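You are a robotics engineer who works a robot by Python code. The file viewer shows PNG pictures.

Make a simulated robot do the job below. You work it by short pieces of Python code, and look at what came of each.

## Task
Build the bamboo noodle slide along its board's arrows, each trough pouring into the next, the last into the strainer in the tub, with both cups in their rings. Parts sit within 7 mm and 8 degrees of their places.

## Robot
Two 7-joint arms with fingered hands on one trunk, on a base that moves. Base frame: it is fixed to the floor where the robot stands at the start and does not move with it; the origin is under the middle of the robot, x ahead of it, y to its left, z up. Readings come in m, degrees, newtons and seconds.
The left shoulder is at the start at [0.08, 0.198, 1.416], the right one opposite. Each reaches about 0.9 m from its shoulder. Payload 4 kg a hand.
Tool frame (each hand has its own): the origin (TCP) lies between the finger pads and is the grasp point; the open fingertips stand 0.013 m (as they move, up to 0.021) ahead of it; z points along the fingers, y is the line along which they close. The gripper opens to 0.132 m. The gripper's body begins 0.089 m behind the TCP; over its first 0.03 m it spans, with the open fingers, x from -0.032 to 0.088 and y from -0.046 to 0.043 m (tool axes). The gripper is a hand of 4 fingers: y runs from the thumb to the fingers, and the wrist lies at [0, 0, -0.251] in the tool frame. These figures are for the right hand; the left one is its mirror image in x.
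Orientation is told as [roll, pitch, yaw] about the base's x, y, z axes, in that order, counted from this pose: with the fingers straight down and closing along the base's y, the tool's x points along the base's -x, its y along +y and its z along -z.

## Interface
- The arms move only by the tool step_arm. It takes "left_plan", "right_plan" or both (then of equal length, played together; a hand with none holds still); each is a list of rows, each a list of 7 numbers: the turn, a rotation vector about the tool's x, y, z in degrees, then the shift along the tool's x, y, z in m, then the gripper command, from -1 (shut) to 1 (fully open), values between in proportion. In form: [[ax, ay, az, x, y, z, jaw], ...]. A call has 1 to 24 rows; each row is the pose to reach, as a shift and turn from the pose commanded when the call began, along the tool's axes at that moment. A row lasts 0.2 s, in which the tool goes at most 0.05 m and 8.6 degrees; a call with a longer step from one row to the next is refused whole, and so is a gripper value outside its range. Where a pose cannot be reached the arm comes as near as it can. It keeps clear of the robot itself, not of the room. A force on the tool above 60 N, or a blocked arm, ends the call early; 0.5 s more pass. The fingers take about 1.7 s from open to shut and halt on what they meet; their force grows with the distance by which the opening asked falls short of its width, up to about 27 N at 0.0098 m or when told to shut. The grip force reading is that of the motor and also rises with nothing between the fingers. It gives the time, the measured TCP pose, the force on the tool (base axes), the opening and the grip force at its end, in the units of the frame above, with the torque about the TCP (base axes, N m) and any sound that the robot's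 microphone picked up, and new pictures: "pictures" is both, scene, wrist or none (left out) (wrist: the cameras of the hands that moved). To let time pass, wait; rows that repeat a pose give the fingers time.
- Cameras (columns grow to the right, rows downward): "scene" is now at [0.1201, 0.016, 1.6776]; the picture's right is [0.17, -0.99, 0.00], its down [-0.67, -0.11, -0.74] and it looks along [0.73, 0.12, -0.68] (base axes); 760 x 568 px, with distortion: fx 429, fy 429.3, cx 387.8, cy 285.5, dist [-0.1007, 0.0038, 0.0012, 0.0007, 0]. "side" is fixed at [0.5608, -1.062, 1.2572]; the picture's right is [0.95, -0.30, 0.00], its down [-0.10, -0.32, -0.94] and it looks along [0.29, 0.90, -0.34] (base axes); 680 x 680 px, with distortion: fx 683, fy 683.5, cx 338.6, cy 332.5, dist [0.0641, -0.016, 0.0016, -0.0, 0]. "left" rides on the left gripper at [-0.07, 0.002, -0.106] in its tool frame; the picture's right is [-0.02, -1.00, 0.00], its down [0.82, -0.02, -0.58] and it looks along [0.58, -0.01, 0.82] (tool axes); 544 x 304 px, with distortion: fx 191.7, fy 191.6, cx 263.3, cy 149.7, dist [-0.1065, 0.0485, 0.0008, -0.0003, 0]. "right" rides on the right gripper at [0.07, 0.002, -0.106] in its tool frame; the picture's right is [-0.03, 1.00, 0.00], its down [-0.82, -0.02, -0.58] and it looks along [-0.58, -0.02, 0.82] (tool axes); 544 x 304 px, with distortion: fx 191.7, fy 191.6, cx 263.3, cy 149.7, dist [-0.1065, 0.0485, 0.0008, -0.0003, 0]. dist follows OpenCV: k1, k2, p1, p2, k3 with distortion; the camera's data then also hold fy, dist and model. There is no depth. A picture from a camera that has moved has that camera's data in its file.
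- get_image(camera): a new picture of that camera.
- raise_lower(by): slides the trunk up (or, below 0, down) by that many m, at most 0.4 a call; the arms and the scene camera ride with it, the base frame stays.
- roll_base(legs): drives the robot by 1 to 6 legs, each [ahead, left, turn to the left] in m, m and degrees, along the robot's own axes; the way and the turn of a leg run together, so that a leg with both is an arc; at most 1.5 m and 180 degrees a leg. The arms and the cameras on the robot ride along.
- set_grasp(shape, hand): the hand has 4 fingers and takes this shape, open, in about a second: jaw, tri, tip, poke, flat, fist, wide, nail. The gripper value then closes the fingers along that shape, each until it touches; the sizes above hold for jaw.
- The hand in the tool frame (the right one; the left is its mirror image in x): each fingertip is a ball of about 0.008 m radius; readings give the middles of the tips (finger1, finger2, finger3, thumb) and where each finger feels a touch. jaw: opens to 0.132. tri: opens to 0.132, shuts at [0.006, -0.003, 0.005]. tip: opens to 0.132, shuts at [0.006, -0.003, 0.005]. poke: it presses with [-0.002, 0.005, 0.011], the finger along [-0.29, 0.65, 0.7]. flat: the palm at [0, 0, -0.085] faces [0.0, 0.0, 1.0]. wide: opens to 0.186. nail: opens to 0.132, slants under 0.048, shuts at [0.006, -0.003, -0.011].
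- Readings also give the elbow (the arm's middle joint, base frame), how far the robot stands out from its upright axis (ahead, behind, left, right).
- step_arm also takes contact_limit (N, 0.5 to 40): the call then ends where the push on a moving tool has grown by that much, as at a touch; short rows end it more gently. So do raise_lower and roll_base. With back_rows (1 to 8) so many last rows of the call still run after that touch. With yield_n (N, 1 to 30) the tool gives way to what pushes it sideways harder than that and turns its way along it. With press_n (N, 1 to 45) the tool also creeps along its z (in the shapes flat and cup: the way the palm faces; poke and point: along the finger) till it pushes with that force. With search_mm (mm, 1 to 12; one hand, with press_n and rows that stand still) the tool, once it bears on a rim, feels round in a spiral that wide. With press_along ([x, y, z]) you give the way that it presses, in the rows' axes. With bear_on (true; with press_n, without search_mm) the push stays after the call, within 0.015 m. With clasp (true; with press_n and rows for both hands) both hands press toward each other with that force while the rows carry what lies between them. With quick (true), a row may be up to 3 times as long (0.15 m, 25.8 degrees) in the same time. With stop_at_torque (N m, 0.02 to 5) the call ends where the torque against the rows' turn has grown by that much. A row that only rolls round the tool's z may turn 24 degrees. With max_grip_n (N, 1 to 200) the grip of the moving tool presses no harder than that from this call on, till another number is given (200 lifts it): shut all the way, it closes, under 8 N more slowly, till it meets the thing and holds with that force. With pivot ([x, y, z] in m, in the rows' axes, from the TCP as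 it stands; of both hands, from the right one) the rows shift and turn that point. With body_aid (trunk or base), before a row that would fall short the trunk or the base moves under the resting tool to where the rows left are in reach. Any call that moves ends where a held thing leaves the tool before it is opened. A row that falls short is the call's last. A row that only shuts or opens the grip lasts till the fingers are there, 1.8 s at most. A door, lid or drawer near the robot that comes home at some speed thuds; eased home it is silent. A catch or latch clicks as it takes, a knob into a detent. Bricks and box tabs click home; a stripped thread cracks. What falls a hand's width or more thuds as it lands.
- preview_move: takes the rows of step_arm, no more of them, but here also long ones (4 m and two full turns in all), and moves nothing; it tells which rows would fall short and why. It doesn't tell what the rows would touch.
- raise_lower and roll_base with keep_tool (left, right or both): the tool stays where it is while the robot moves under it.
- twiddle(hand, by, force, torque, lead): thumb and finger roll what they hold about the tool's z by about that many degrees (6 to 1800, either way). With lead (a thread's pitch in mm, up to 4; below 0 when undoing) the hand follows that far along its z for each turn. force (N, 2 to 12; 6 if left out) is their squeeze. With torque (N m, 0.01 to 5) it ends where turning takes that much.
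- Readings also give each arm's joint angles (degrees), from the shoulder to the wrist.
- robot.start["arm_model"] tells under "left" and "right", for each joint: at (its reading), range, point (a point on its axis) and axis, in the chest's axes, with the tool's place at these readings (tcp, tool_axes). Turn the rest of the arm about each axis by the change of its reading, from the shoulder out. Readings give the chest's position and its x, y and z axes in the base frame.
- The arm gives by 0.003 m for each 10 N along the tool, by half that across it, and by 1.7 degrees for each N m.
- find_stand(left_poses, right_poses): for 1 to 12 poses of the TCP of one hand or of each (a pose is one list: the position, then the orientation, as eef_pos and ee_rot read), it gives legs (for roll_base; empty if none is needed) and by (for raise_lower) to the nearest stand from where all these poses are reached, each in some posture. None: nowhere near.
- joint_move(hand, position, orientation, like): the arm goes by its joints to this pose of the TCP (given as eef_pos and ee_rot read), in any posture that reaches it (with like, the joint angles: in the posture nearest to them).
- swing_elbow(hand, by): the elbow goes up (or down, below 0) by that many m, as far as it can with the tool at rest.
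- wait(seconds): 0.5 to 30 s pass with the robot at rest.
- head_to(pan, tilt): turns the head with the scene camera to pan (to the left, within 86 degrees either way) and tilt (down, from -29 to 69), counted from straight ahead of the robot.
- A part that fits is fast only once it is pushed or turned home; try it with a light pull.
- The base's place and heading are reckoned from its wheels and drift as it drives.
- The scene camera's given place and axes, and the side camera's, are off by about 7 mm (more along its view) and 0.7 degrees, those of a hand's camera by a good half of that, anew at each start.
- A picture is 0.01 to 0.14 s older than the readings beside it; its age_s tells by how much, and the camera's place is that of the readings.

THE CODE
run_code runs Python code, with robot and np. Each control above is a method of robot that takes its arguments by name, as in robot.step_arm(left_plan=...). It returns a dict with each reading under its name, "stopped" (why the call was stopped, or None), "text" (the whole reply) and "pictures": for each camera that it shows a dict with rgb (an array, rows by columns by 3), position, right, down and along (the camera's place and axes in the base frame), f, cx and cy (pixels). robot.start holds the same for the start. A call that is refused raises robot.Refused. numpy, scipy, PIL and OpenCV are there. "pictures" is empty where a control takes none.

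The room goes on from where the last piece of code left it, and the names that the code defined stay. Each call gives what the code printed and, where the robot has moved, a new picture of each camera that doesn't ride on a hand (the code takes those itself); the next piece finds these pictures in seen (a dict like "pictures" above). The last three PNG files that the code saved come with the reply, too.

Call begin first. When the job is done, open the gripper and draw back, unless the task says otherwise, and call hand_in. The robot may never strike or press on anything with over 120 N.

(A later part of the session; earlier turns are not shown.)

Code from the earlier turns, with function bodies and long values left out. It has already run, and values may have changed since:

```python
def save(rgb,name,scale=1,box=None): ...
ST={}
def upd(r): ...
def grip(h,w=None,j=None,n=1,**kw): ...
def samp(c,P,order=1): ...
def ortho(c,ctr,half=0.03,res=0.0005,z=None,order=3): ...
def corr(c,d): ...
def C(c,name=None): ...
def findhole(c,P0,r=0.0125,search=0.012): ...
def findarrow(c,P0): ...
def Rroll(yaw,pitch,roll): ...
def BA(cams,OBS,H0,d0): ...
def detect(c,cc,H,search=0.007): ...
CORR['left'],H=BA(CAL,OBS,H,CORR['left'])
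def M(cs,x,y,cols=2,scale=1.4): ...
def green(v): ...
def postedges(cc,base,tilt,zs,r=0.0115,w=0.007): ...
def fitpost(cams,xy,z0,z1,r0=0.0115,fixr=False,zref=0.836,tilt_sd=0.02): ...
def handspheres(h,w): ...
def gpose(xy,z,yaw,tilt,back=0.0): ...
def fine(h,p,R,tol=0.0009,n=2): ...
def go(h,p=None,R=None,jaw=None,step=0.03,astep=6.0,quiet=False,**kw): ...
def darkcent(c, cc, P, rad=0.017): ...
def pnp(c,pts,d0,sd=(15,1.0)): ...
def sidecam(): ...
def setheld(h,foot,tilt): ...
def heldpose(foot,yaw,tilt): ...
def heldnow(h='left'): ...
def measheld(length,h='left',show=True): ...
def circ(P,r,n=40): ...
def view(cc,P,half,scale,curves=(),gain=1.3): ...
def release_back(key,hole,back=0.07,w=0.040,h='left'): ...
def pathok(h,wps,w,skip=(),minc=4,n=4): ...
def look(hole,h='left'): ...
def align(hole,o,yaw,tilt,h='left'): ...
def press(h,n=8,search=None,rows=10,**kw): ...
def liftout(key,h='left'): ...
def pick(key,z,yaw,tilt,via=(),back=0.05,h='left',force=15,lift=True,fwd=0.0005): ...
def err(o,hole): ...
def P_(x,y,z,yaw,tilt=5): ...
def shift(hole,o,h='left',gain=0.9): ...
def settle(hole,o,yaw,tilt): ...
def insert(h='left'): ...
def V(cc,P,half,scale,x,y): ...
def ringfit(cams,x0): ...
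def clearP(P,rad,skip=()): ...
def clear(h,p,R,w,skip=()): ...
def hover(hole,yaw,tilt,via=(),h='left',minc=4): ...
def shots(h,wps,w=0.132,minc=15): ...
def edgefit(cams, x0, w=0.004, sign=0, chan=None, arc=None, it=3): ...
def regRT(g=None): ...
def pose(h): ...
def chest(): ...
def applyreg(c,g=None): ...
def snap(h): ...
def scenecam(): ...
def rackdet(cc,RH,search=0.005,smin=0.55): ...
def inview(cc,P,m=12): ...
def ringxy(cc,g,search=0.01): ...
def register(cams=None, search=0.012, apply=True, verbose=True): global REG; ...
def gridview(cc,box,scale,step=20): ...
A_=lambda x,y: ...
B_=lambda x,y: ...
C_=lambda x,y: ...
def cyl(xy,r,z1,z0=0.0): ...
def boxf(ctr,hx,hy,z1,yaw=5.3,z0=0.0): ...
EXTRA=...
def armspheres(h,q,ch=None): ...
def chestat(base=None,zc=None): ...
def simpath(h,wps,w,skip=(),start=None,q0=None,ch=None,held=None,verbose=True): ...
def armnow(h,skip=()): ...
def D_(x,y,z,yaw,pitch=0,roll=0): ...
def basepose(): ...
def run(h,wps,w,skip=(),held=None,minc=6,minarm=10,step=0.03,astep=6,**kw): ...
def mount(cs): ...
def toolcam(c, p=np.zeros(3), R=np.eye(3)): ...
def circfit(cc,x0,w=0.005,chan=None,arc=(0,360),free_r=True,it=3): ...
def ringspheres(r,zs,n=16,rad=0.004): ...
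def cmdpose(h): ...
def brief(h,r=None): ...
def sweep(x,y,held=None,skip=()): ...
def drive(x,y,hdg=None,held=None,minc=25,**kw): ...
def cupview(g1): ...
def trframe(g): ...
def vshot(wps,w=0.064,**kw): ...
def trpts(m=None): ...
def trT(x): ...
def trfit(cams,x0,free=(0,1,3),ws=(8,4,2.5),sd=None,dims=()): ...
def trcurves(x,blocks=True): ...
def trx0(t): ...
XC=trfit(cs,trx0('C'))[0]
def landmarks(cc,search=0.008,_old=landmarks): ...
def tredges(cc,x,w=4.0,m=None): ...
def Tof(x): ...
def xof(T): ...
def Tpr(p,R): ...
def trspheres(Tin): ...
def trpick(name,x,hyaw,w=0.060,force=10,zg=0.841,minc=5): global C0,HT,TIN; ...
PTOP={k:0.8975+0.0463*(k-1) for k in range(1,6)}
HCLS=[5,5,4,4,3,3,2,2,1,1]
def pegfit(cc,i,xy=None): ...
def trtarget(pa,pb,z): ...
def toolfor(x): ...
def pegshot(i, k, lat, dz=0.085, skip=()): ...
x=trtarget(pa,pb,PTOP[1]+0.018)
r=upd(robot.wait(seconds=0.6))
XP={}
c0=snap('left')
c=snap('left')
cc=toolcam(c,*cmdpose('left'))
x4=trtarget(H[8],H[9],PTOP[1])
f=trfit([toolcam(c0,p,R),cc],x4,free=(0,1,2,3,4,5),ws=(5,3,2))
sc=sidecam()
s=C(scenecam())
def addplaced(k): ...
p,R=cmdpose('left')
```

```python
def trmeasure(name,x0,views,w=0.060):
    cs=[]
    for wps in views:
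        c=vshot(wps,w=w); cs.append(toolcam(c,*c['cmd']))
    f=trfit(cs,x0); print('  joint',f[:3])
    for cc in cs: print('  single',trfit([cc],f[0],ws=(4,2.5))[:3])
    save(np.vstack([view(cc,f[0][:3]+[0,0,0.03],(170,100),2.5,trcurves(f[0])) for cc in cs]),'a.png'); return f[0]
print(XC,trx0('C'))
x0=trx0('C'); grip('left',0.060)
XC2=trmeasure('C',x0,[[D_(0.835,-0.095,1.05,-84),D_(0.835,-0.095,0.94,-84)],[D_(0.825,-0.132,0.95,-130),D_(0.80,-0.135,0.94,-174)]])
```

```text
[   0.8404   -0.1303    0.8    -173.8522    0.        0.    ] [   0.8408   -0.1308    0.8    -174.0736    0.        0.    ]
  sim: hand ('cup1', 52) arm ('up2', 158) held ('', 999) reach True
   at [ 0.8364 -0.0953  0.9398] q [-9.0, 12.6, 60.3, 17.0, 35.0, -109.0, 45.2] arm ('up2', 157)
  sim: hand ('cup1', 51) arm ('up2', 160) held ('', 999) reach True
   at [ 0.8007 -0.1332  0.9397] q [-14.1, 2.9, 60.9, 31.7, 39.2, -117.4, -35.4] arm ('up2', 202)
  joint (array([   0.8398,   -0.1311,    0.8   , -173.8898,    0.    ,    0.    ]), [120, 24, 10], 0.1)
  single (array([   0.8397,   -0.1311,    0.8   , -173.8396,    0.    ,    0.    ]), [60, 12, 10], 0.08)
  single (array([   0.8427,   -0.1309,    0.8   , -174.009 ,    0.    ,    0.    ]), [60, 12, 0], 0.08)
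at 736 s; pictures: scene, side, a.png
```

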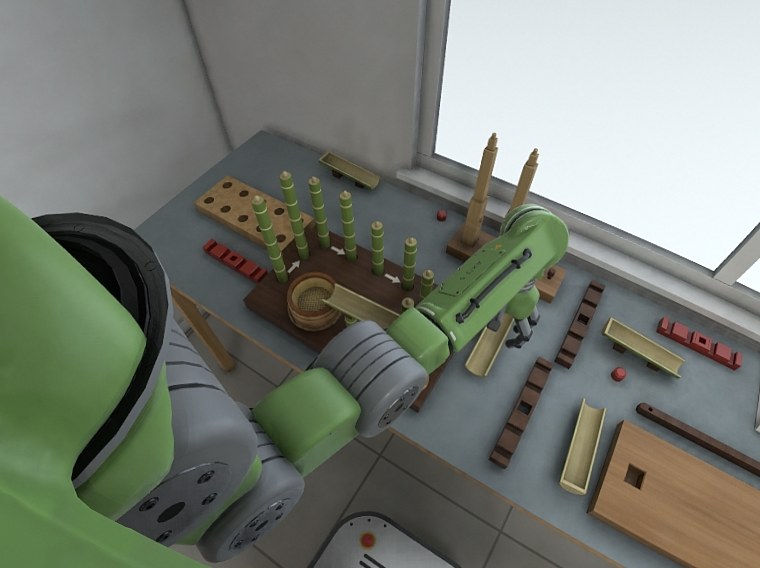

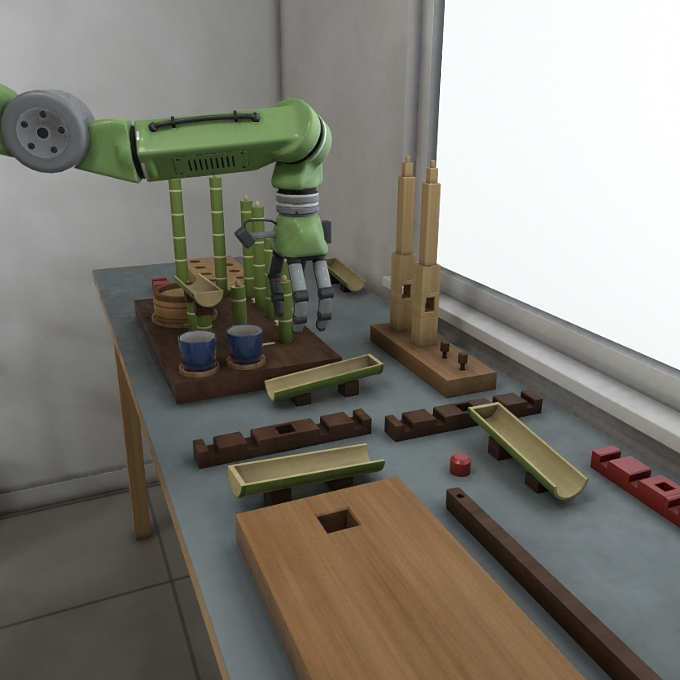

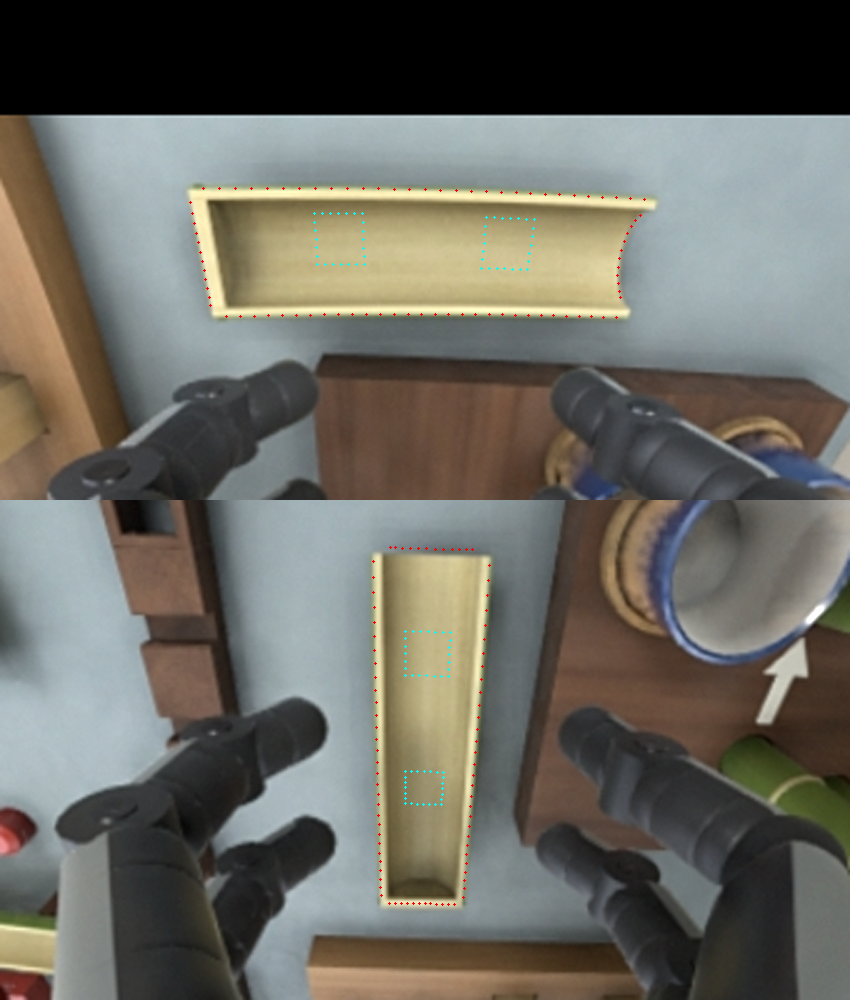

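```python
xc=XC2.copy(); xc[0]=0.8408
trpick('C',xc,xc[3])
```

```text
sim: hand ('board', 39) arm ('up2', 158) held ('', 999) reach True
   at [ 0.8392 -0.1303  0.8853] q [-12.9, 19.4, 41.1, 24.8, 32.3, -103.0, -43.8] arm ('up2', 158)
  sim: hand ('board', 7) arm ('up2', 158) held ('', 999) reach True
   at [ 0.8411 -0.1324  0.8415] q [-13.0, 25.5, 30.3, 22.4, 28.0, -93.1, -48.0] arm ('up2', 157)
left pos [ 0.8408 -0.1322  0.8413] rot [   0.1    0.1 -173.8] F [-0.7, -0.6, -0.7] T [0.02, -0.02, -0.04] w 0.0413 g 9.3 stop: 
   [[-0.0185, 0.0283, 0.0056], [0.0185, 0.0273, 0.0043], [0.0179, -0.0285, 0.0048], [-0.0188, -0.0274, 0.0054]] [[-0.0188, 0.0232, 0.0044], [0.018, 0.022, 0.0035], [0.0179, -0.0233, 0.0047], [-0.0192, -0.0235, 0.0039]]
   cmd [ 0.8409 -0.1316  0.8412] meas [ 0.8408 -0.1322  0.8413]
   on table (z fixed) (array([   0.8446,   -0.1297,    0.8   , -173.4655,    0.    ,    0.    ]), [56, 12, 0], 0.14)
   free (array([   0.8437,   -0.1299,    0.8016, -173.663 ,   -1.0786,    0.3211]), [56, 12, 0], 0.13)
   [0.02, -0.23, -0.45] [[-0.0196, 0.0228, 0.0036], [0.0178, 0.0224, 0.0037], [0.0178, -0.023, 0.0028], [-0.0187, -0.0221, 0.0034]]
   lifted (array([   0.8431,   -0.13  ,    0.8015, -173.6844,   -0.5389,    0.4221]), [56, 12, 0], 0.19) change [-0.6 -0.2 -0.1 -0.   0.5  0.1]
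   along-axis disagreement mm 3.9
   in hand [-0.0014 -0.0014 -0.0412  0.3726  0.3778  0.0707]
at 744 s; pictures: scene, side, a.png
```

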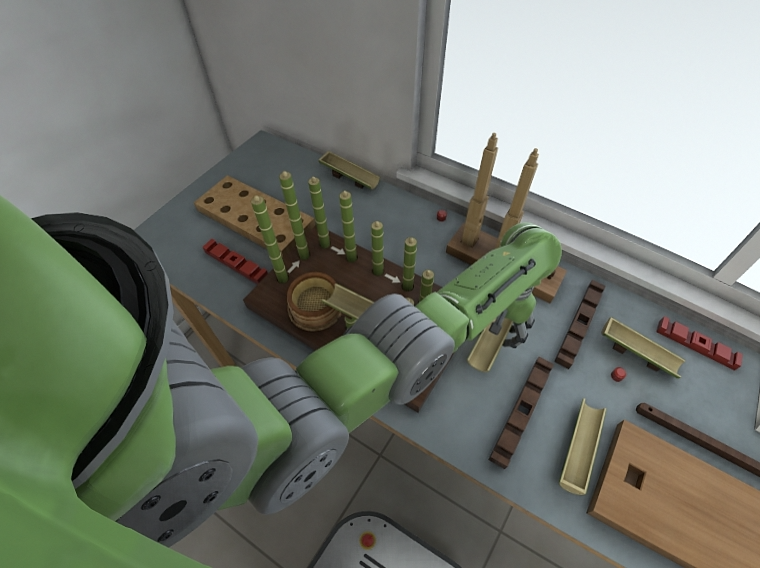

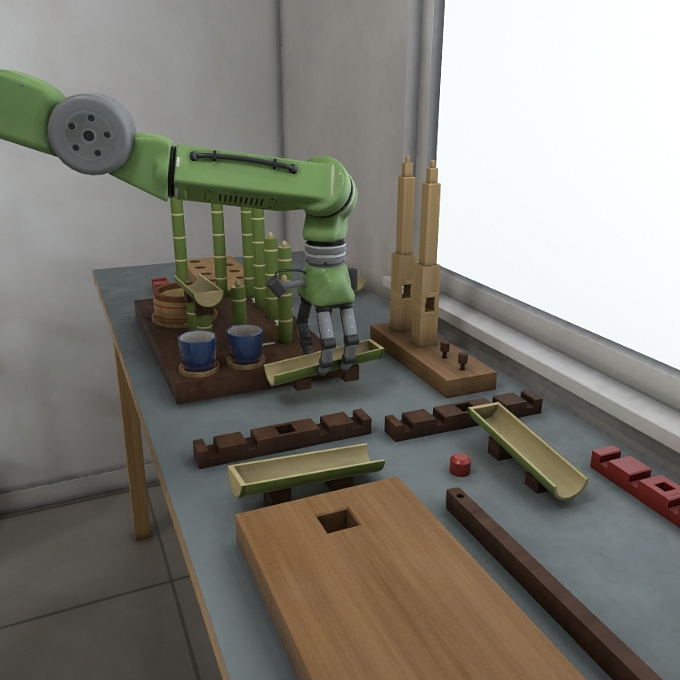

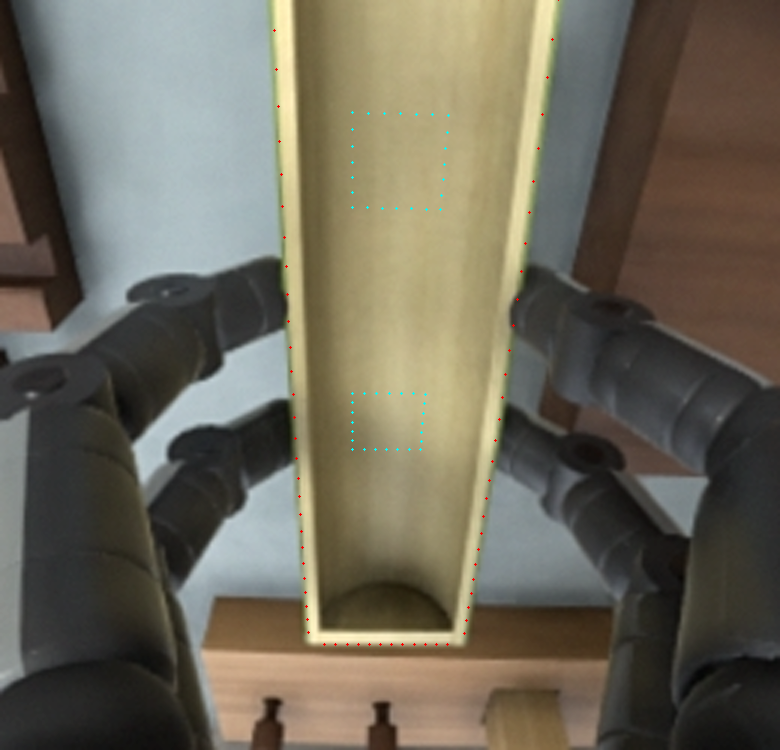

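```python
p,R=cmdpose('left')
run('left',[(np.r_[p[:2],1.03],R)],0.045,held=HT,minc=5)
pa,ia=pegshot(6,3,0.062); pb,ib=pegshot(7,3,0.062)
print(pa,pb,np.linalg.norm(pa[:2]-pb[:2])); save(np.hstack([ia,ib]),'a.png')
c=snap('left'); cc=toolcam(c,*cmdpose('left')); xh=xof(Tpr(*cmdpose('left'))@TIN); print(xh,trfit([cc],xh,free=(0,1,2,3,4,5),ws=(3,2))[:3]); save(c['rgb'],'b.png',1.6)
```

```text
sim: hand ('board', 40) arm ('up2', 158) held ('table', 41) reach True
   at [ 0.8392 -0.1303  1.0308] q [-12.9, 14.7, 66.2, 21.2, 45.4, -127.2, -30.5] arm ('up2', 202)
  sim: hand ('F3', 65) arm ('up2', 168) held ('F3', 54) reach True
   at [ 0.8568 -0.025   1.0275] q [-1.4, 19.7, 60.5, 21.0, 45.2, -126.6, -43.8] arm ('up2', 169)
  peg 7 (array([0.8178, 0.0345, 0.9438, 0.0116]), 0.84, 0.1) d mm [0.8 3.2] | by camera reading [2.3 3.5]
  sim: hand ('F3', 64) arm ('up2', 180) held ('pl4', 48) reach True
   at [ 0.7769 -0.0339  1.0294] q [-1.9, -6.6, 82.3, 29.4, 49.0, -133.4, -38.9] arm ('up2', 237)
  peg 8 (array([0.7381, 0.0259, 0.9438, 0.0116]), 0.83, 0.1) d mm [0.6 1.7] | by camera reading [1.7 3.1]
[0.8178 0.0345 0.9438 0.0116] [0.7381 0.0259 0.9438 0.0116] 0.08021562413338909
[   0.7781   -0.0315    0.9873 -174.8706    0.0629   -0.0807] (array([   0.7797,   -0.0312,    0.989 , -175.0547,   -1.1936,   -0.457 ]), [56, 11, 0], 0.22)
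at 749 s; pictures: scene, side, a.png, b.png
```

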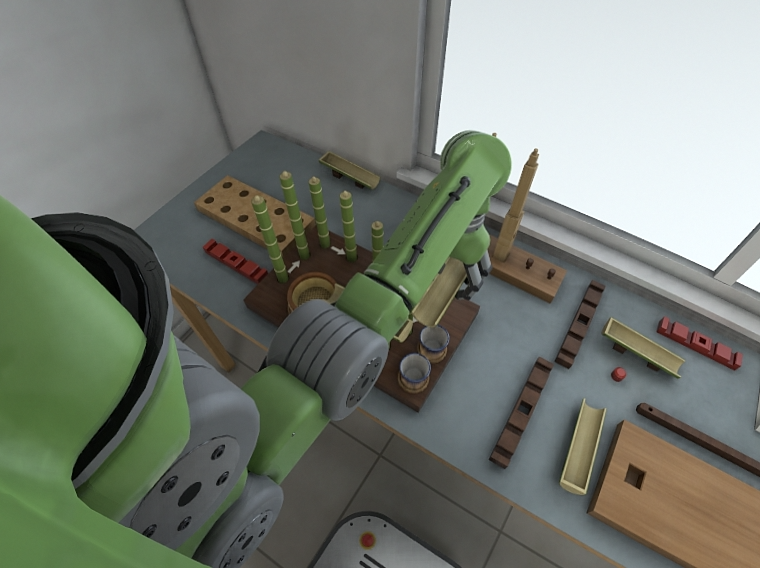

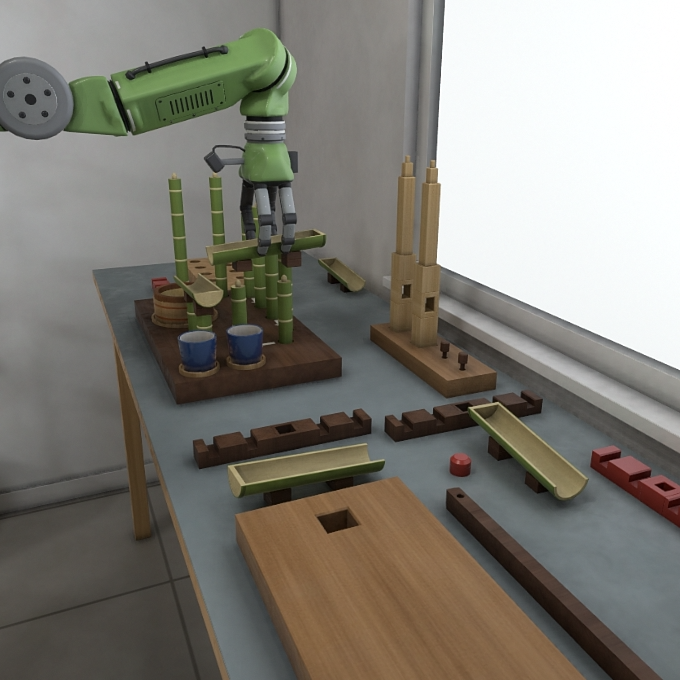

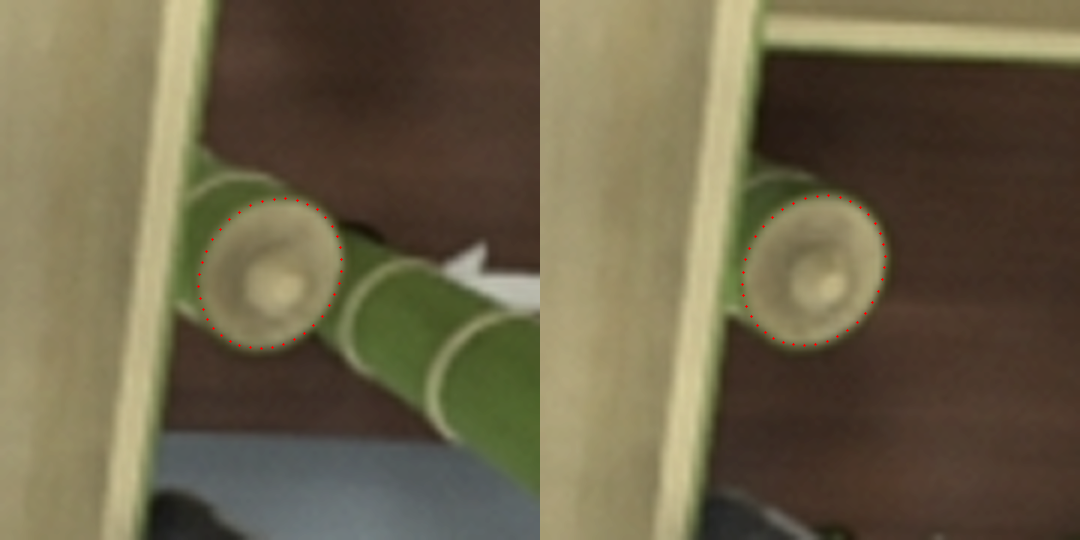

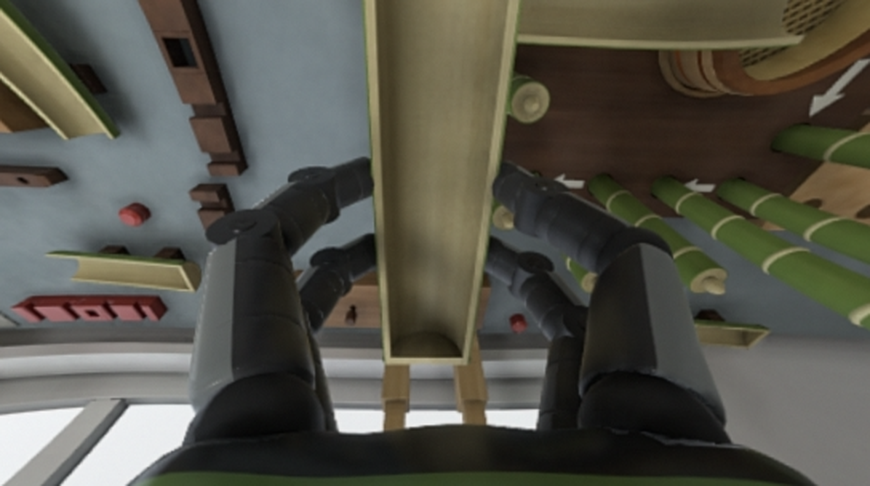

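```python
KEY={0:['B5','F4'],1:['F5','B3'],2:['B4','F2'],3:['F3','B1'],4:['B2','F1']}
def trhover(k,pa,pb,minc=6,skip=()):
    global XT
    XT=trtarget(pa,pb,PTOP[HCLS[2*k]]+0.018); p,R=toolfor(XT); pc,Rc=cmdpose('left')
    run('left',[(np.r_[p[:2],pc[2]],R)],0.045,held=HT,minc=minc,skip=skip)
    r=run('left',[(p,R)],0.045,held=HT,skip=KEY[k]+list(skip),step=0.008,contact_limit=3,minc=minc); assert not r['stopped']
    upd(robot.wait(seconds=0.5)); brief('left'); print('  want',p)
def trlower(k):
    p,R=toolfor(XT)
    r=go('left',p-[0,0,0.021],R,step=0.0015,contact_limit=3)
    r=upd(robot.wait(seconds=0.6)); print(r['left_mean force']); brief('left'); print('frame',(Tpr(*pose('left'))@TIN)[:3,3],'want z',PTOP[HCLS[2*k]])
def look(k,names=('a.png','b.png'),cv=False):
    x=trtarget(H[2*k],H[2*k+1],PTOP[HCLS[2*k]]); sc=sidecam(); s=C(scenecam()); cu=trcurves(x) if cv else []
    return view(sc,x[:3]+[0,0,0.01],(70,55),6,cu), view(s,x[:3]+[0,0,0.01],(70,55),6,cu)
trhover(3,pa,pb); i1=look(3); trlower(3); i2=look(3)
save(np.hstack([i1[0],i2[0]]),'a.png'); save(np.hstack([i1[1],i2[1]]),'b.png')
```

```text
sim: hand ('F2', 40) arm ('up1', 230) held ('F2', 29) reach True
   at [0.7779 0.0301 1.0274] q [5.9, -4.0, 80.1, 28.9, 49.5, -133.8, -45.6] arm ('up1', 230)
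  sim: hand ('F2', 29) arm ('F2', 215) held ('F2', 22) reach True
   at [0.7767 0.0277 1.0028] q [5.7, -4.4, 76.3, 30.7, 46.6, -129.6, -48.1] arm ('F2', 215)
left pos [0.7769 0.0277 1.0031] rot [  -0.1   -0.7 -174.3] F [1.0, -0.5, -0.9] T [0.02, -0.02, 0.02] w 0.0416 g 10.0 stop: 
  want [0.7769 0.0286 1.0031]
left pos [0.7787 0.0294 0.9849] rot [   0.    -0.7 -174.3] F [0.6, -0.8, 0.9] T [0.0, -0.02, 0.0] w 0.0407 g 10.0 stop: stopped in row 14 (left hand): the force on the tool changed by as muc
   err mm [1.8 0.7 2.8] deg 0.34
[0.25, 0.19, 0.64]
left pos [0.7782 0.0295 0.9849] rot [   0.    -0.7 -174.3] F [-0.1, -0.3, 1.0] T [0.0, 0.0, -0.04] w 0.0407 g 10.0 stop: 
frame [0.779  0.031  0.9436] want z 0.9438
at 756 s; pictures: scene, side, a.png, b.png
```

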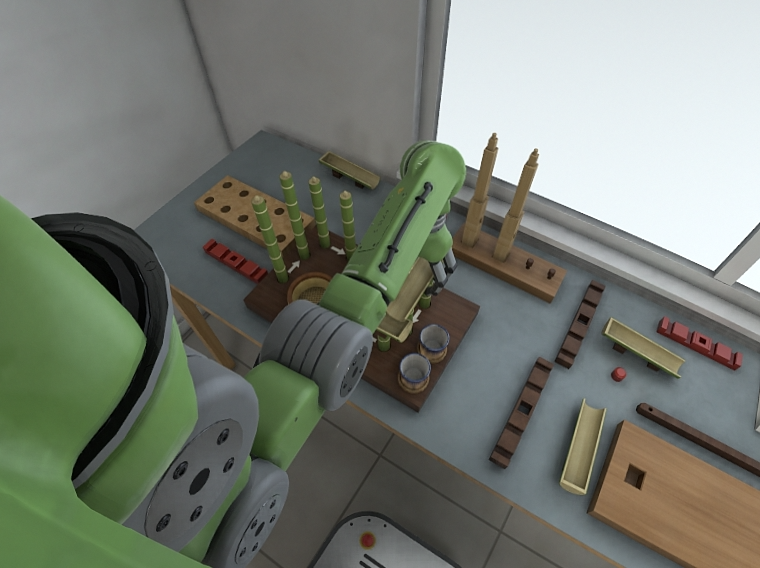

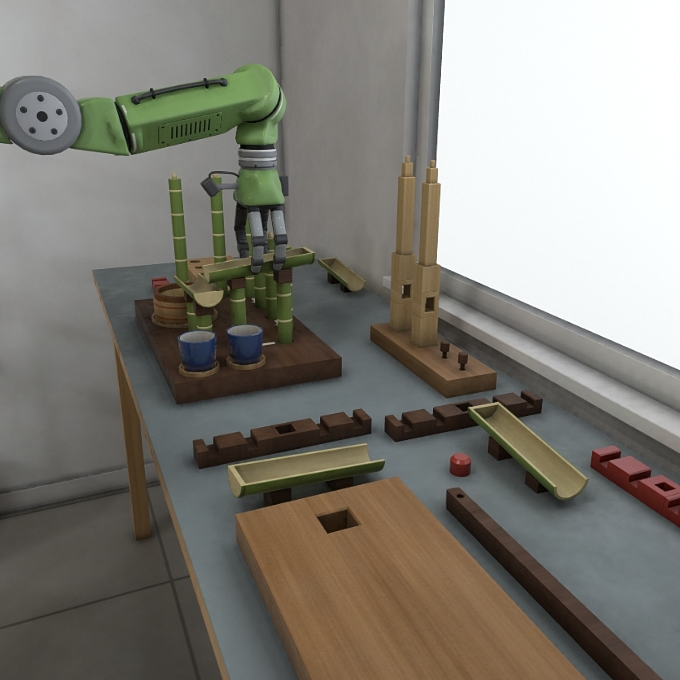

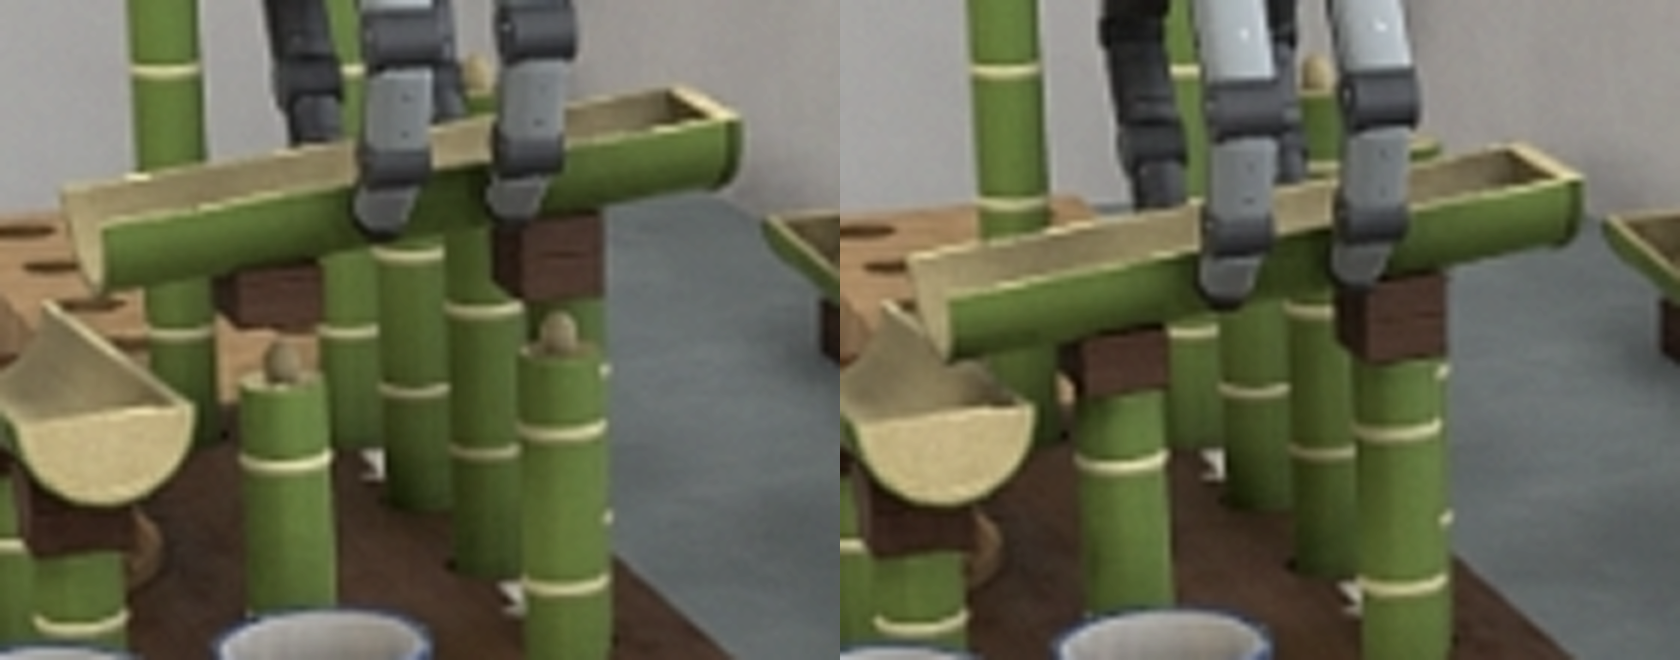

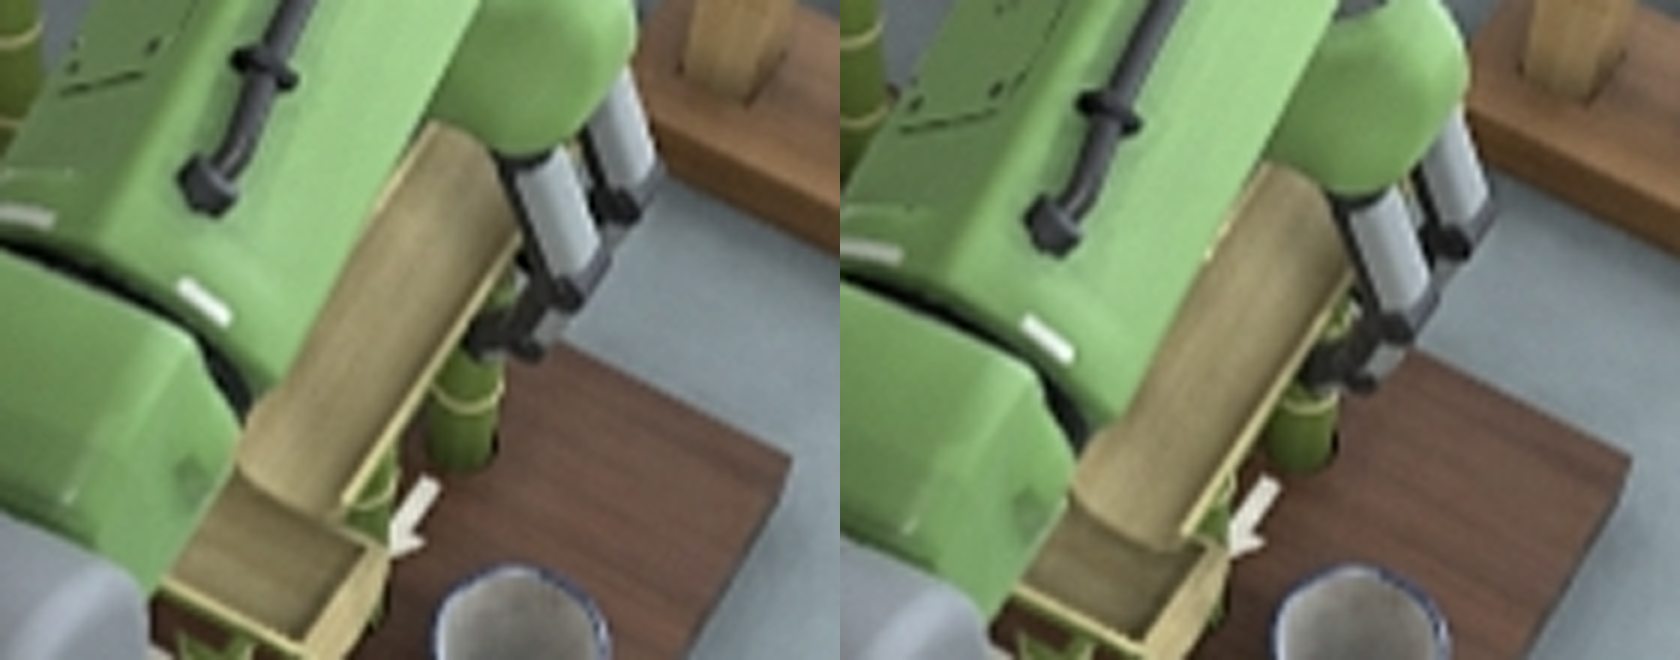

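```python
def trrelease(k,w=0.058,up=0.05):
    grip('left',w,n=2); brief('left'); p,R=cmdpose('left')
    r=go('left',p+[0,0,up],R,step=0.01,contact_limit=4); assert not r['stopped']
    addplaced(k); upd(robot.wait(seconds=0.5)); i=look(k,cv=True); save(np.hstack(i),'a.png')
trrelease(3)
p,R=cmdpose('left')
run('left',[(np.r_[p[:2],1.10],R),D_(0.78,-0.10,1.10,-130),D_(0.78,-0.14,1.08,-86)],0.058)
i=look(3,cv=True); save(np.hstack(i),'b.png')
```

```text
left pos [0.778  0.0277 0.9844] rot [  -0.1   -0.7 -174.3] F [-0.2, 0.9, 1.1] T [0.01, 0.01, 0.0] w 0.0576 g 0.0 stop: 
left pos [0.7769 0.0288 1.0352] rot [  -0.1   -0.7 -174.3] F [0.6, 1.2, -1.0] T [0.0, 0.0, 0.01] w 0.0577 g 0.1 stop: 
   err mm [-1.   1.2  0.8] deg 0.0
  sim: hand ('F2', 51) arm ('up1', 240) held ('', 999) reach True
   at [ 0.7809 -0.1393  1.0794] q [-15.0, -3.0, 96.4, 11.9, 48.6, -132.3, 62.6] arm ('up2', 280)
at 765 s; pictures: scene, side, a.png, b.png
```

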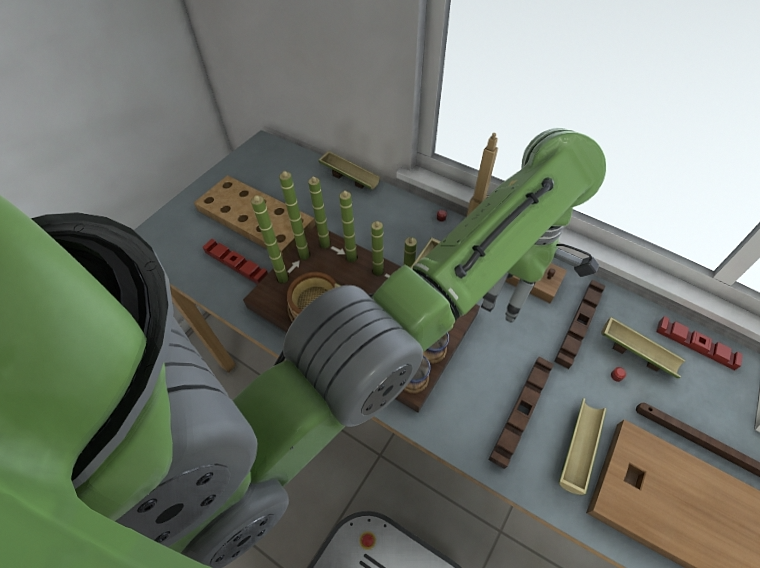

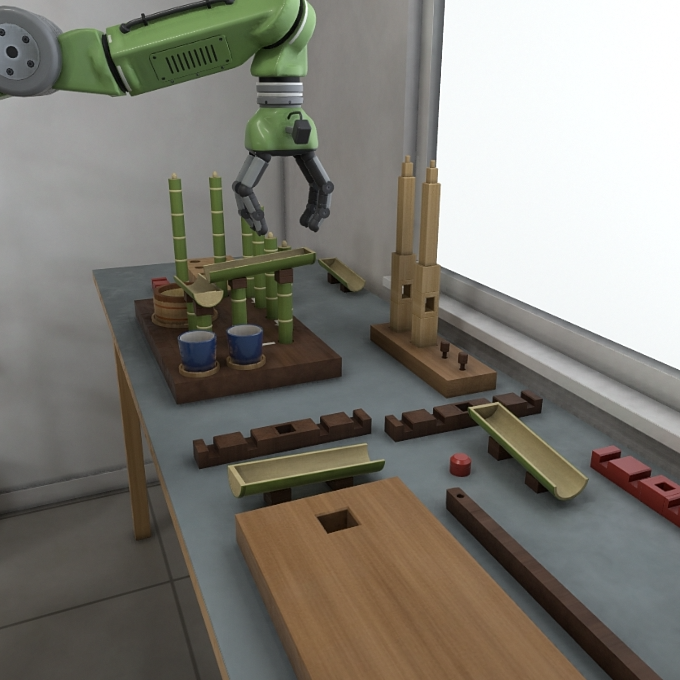

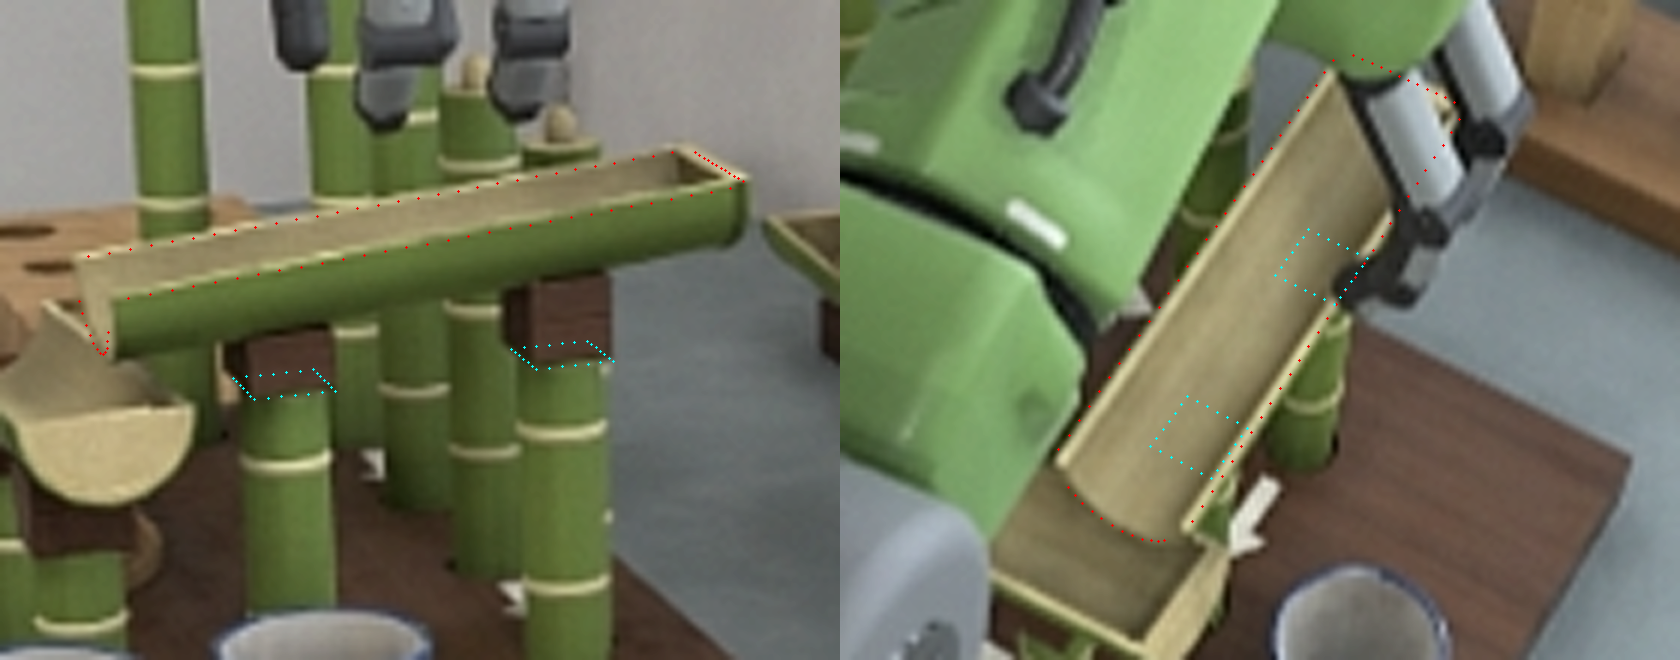

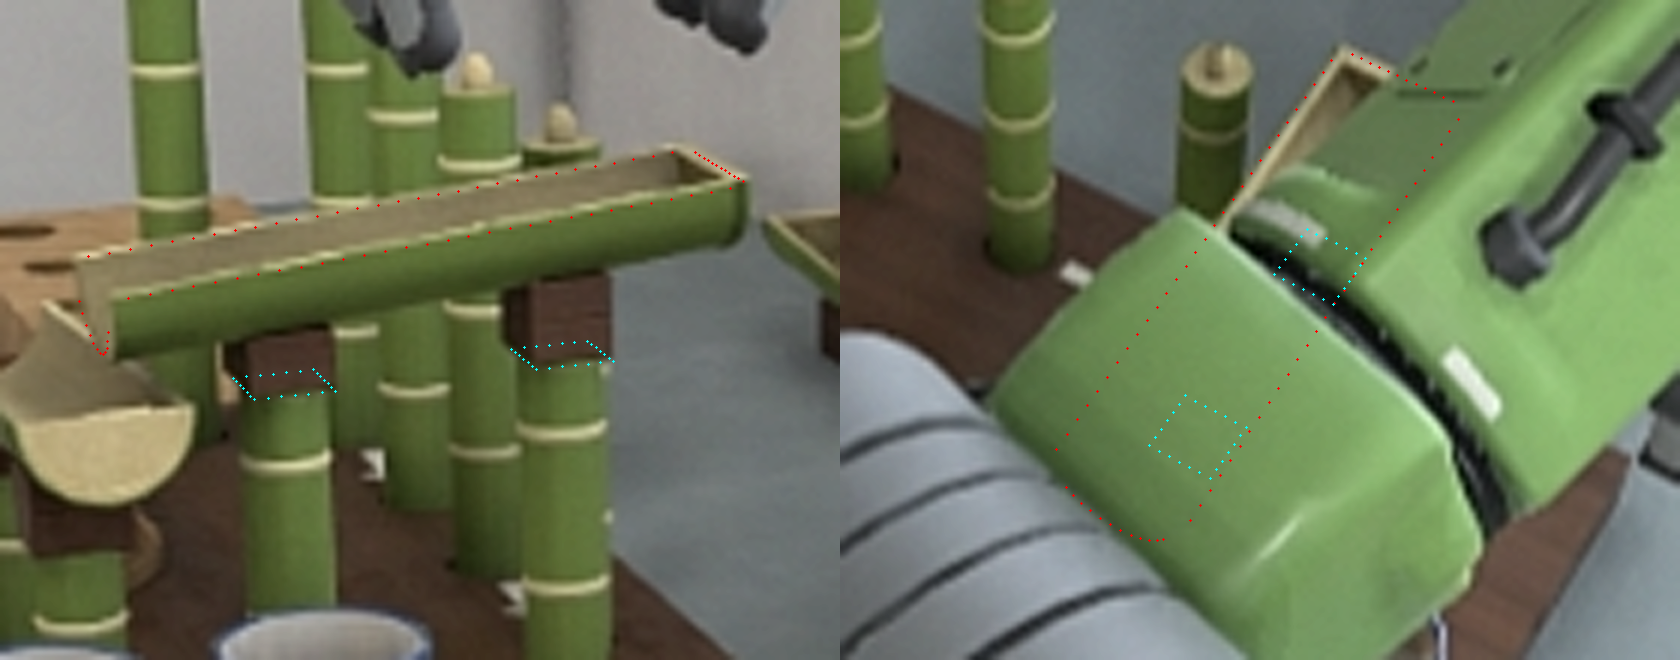

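```python
print(pose('right')[0],ST['right_elbow'],ST['left_elbow'],{k:v for k,v in ST.items() if 'stand' in k or 'out' in k})
drive(0.46,-0.52); upd(robot.head_to(pan=45,tilt=55)); register(); print(basepose(),pose('left')[0],chest()[0],pose('right')[0])
```

```text
[ 0.4085 -0.8893  1.0188] [0.3537, -0.602, 1.1848] [0.4794, -0.0963, 1.2864] {'stands out': [0.597, 0.275, 0.279, 0.699], 'right hand out of reach, approached as far as the arm can': 'row 1', "right joints allow a turn about the tool's z of": [160.0, -210.0], "left joints allow a turn about the tool's z of": [260.0, -100.0]}
  sweep clearance ('pl3', 145)
base [ 0.4552 -0.5281  5.2149] chest z 1.4083 stop: None
register ['r0', 'r3', 'a1', 'a3'] shift mm [-0.2 -2.6] deg 0.27 rms px 0.4
[ 0.4587 -0.5318  5.589 ] [ 0.9803 -0.4072  1.0791] [ 0.4629 -0.5318  1.4078] [ 0.6136 -1.1579  1.0199]
at 769 s; pictures: scene, side
```

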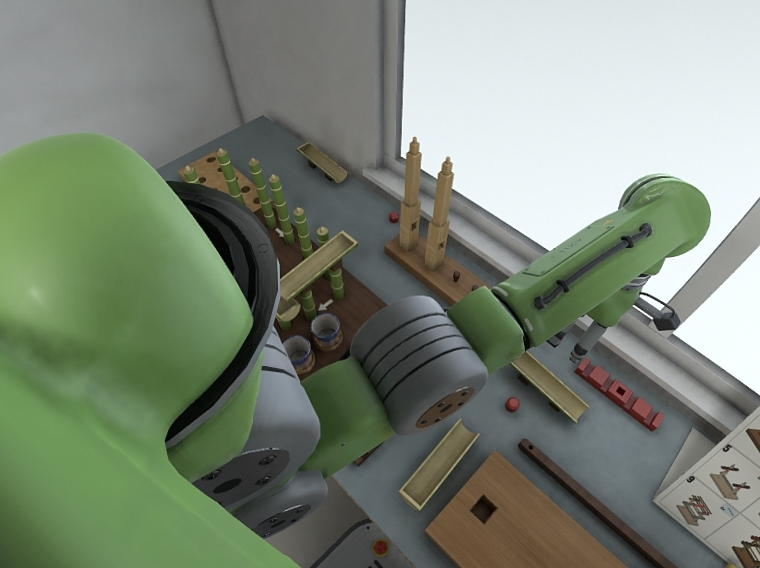

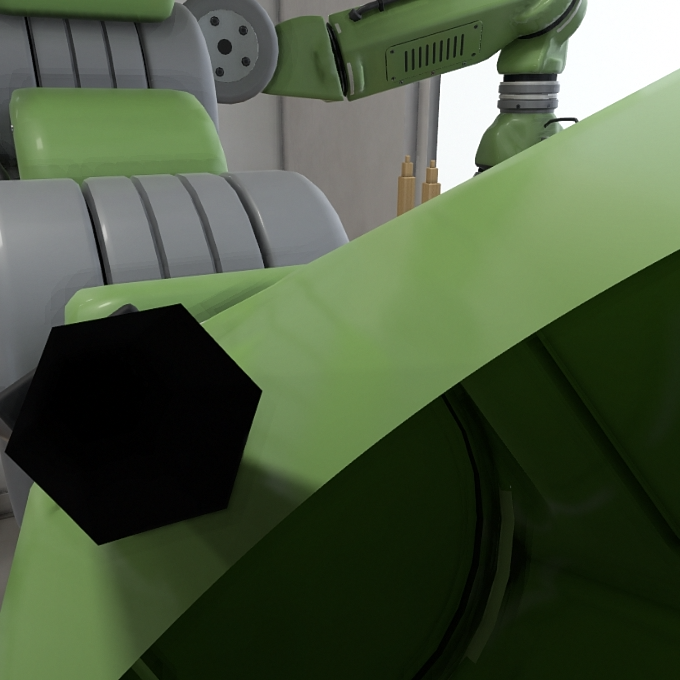

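```python
x0=trx0('E'); print(x0); grip('left',0.060)
XE=trmeasure('E',x0,[[D_(1.0,-0.408,1.02,-130),D_(1.025,-0.408,0.95,-176)],[D_(1.015,-0.42,0.95,-130),D_(1.015,-0.45,0.94,-86)]])
```

```text
[  1.0124  -0.4058   0.8    -86.4082   0.       0.    ]
  sim: hand ('trE', 86) arm ('wall', 141) held ('', 999) reach True
   at [ 1.0235 -0.4077  0.9498] q [-14.2, 10.8, 56.2, 28.2, 39.6, -117.5, -37.3] arm ('wall', 142)
  sim: hand ('trE', 77) arm ('wall', 142) held ('', 999) reach True
   at [ 1.0152 -0.4505  0.9407] q [-19.3, 10.6, 64.5, 13.6, 34.4, -107.9, 52.9] arm ('wall', 156)
  joint (array([  1.0142,  -0.4065,   0.8   , -86.107 ,   0.    ,   0.    ]), [102, 24, 11], 0.2)
  single (array([  1.0166,  -0.4063,   0.8   , -86.1505,   0.    ,   0.    ]), [58, 12, 12], 0.09)
  single (array([  1.014 ,  -0.4064,   0.8   , -86.1003,   0.    ,   0.    ]), [60, 12, 0], 0.09)
at 779 s; pictures: scene, side, a.png
```

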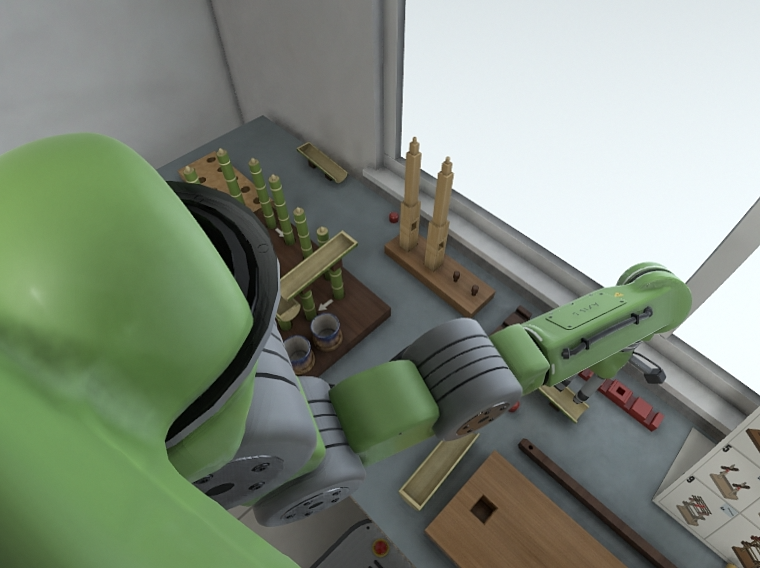

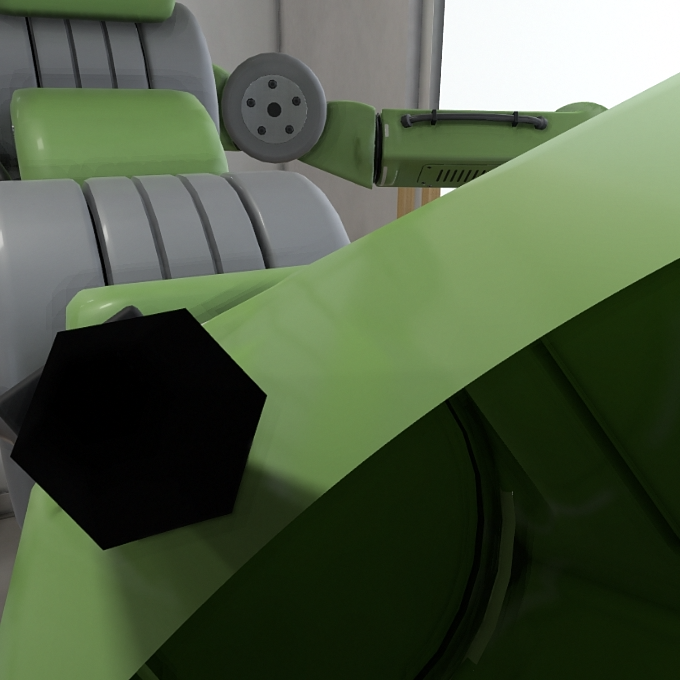

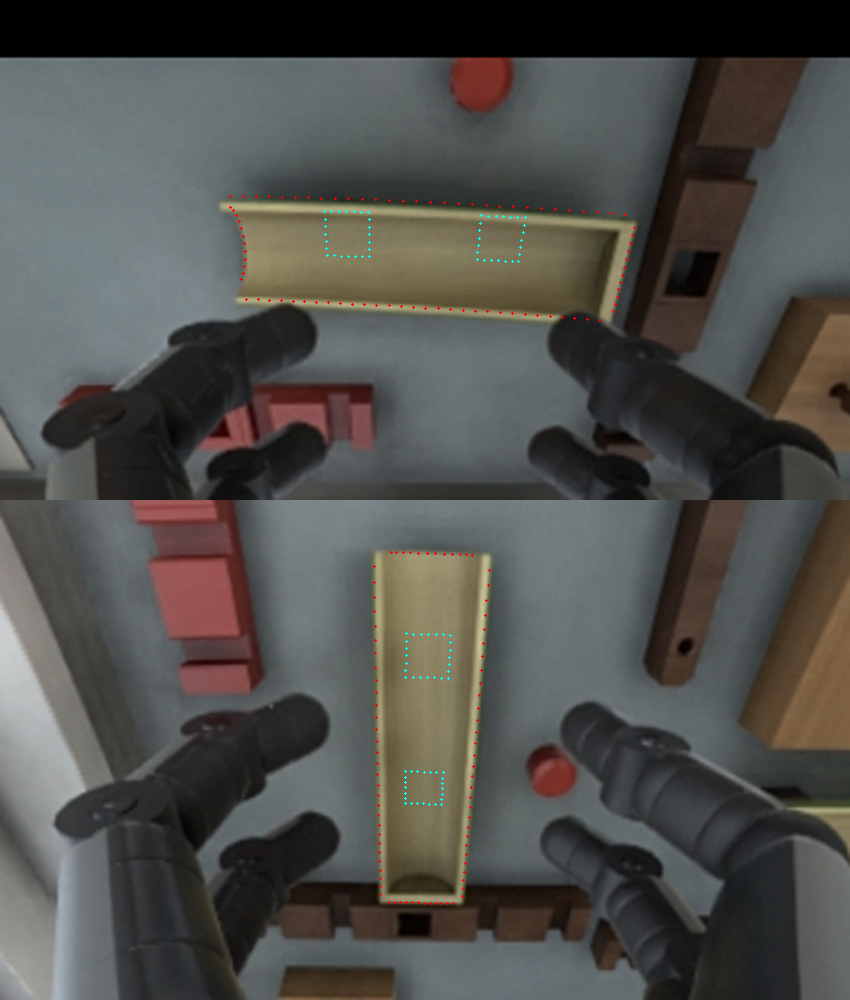

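```python
xe_=XE.copy(); xe_[:2]=[1.0153,-0.4077]
trpick('E',xe_,xe_[3])
```

```text
sim: hand ('redB', 53) arm ('wall', 151) held ('', 999) reach True
   at [ 1.0148 -0.4069  0.8845] q [-14.3, 10.3, 56.9, 15.7, 30.8, -99.7, 43.8] arm ('wall', 152)
  sim: hand ('redB', 18) arm ('wall', 151) held ('', 999) reach True
   at [ 1.0172 -0.4087  0.8399] q [-14.5, 15.6, 46.2, 14.8, 27.3, -91.5, 40.0] arm ('wall', 151)
left pos [ 1.0172 -0.4089  0.8401] rot [ -0.1  -0.1 -86.3] F [0.5, -0.1, -0.4] T [-0.01, 0.0, 0.0] w 0.0398 g 9.7 stop: 
   [[-0.0175, 0.0293, 0.0051], [0.0174, 0.0272, 0.0055], [0.0181, -0.0278, 0.0048], [-0.0195, -0.0283, 0.0047]] [[-0.019, 0.0238, 0.0038], [0.0185, 0.0222, 0.0044], [0.0181, -0.0223, 0.0038], [-0.0191, -0.0213, 0.0041]]
   cmd [ 1.016  -0.4081  0.8406] meas [ 1.0172 -0.4089  0.8401]
   on table (z fixed) (array([  1.0143,  -0.4033,   0.8   , -85.181 ,   0.    ,   0.    ]), [57, 12, 0], 0.29)
   free (array([  1.0147,  -0.4058,   0.801 , -85.2436,   0.5979,   0.0378]), [56, 12, 0], 0.21)
   [-0.12, -0.12, -0.38] [[-0.0194, 0.0246, 0.0037], [0.0176, 0.0221, 0.0038], [0.0175, -0.0221, 0.0045], [-0.019, -0.022, 0.0044]]
   lifted (array([  1.0147,  -0.4058,   0.8007, -85.2922,   0.8106,   0.1128]), [56, 12, 0], 0.19) change [ 0.  -0.  -0.3 -0.   0.2  0.1]
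   along-axis disagreement mm 4.5
   in hand [-0.0027 -0.0012 -0.0408  0.9636  0.1827  0.1231]
at 787 s; pictures: scene, side, a.png
```

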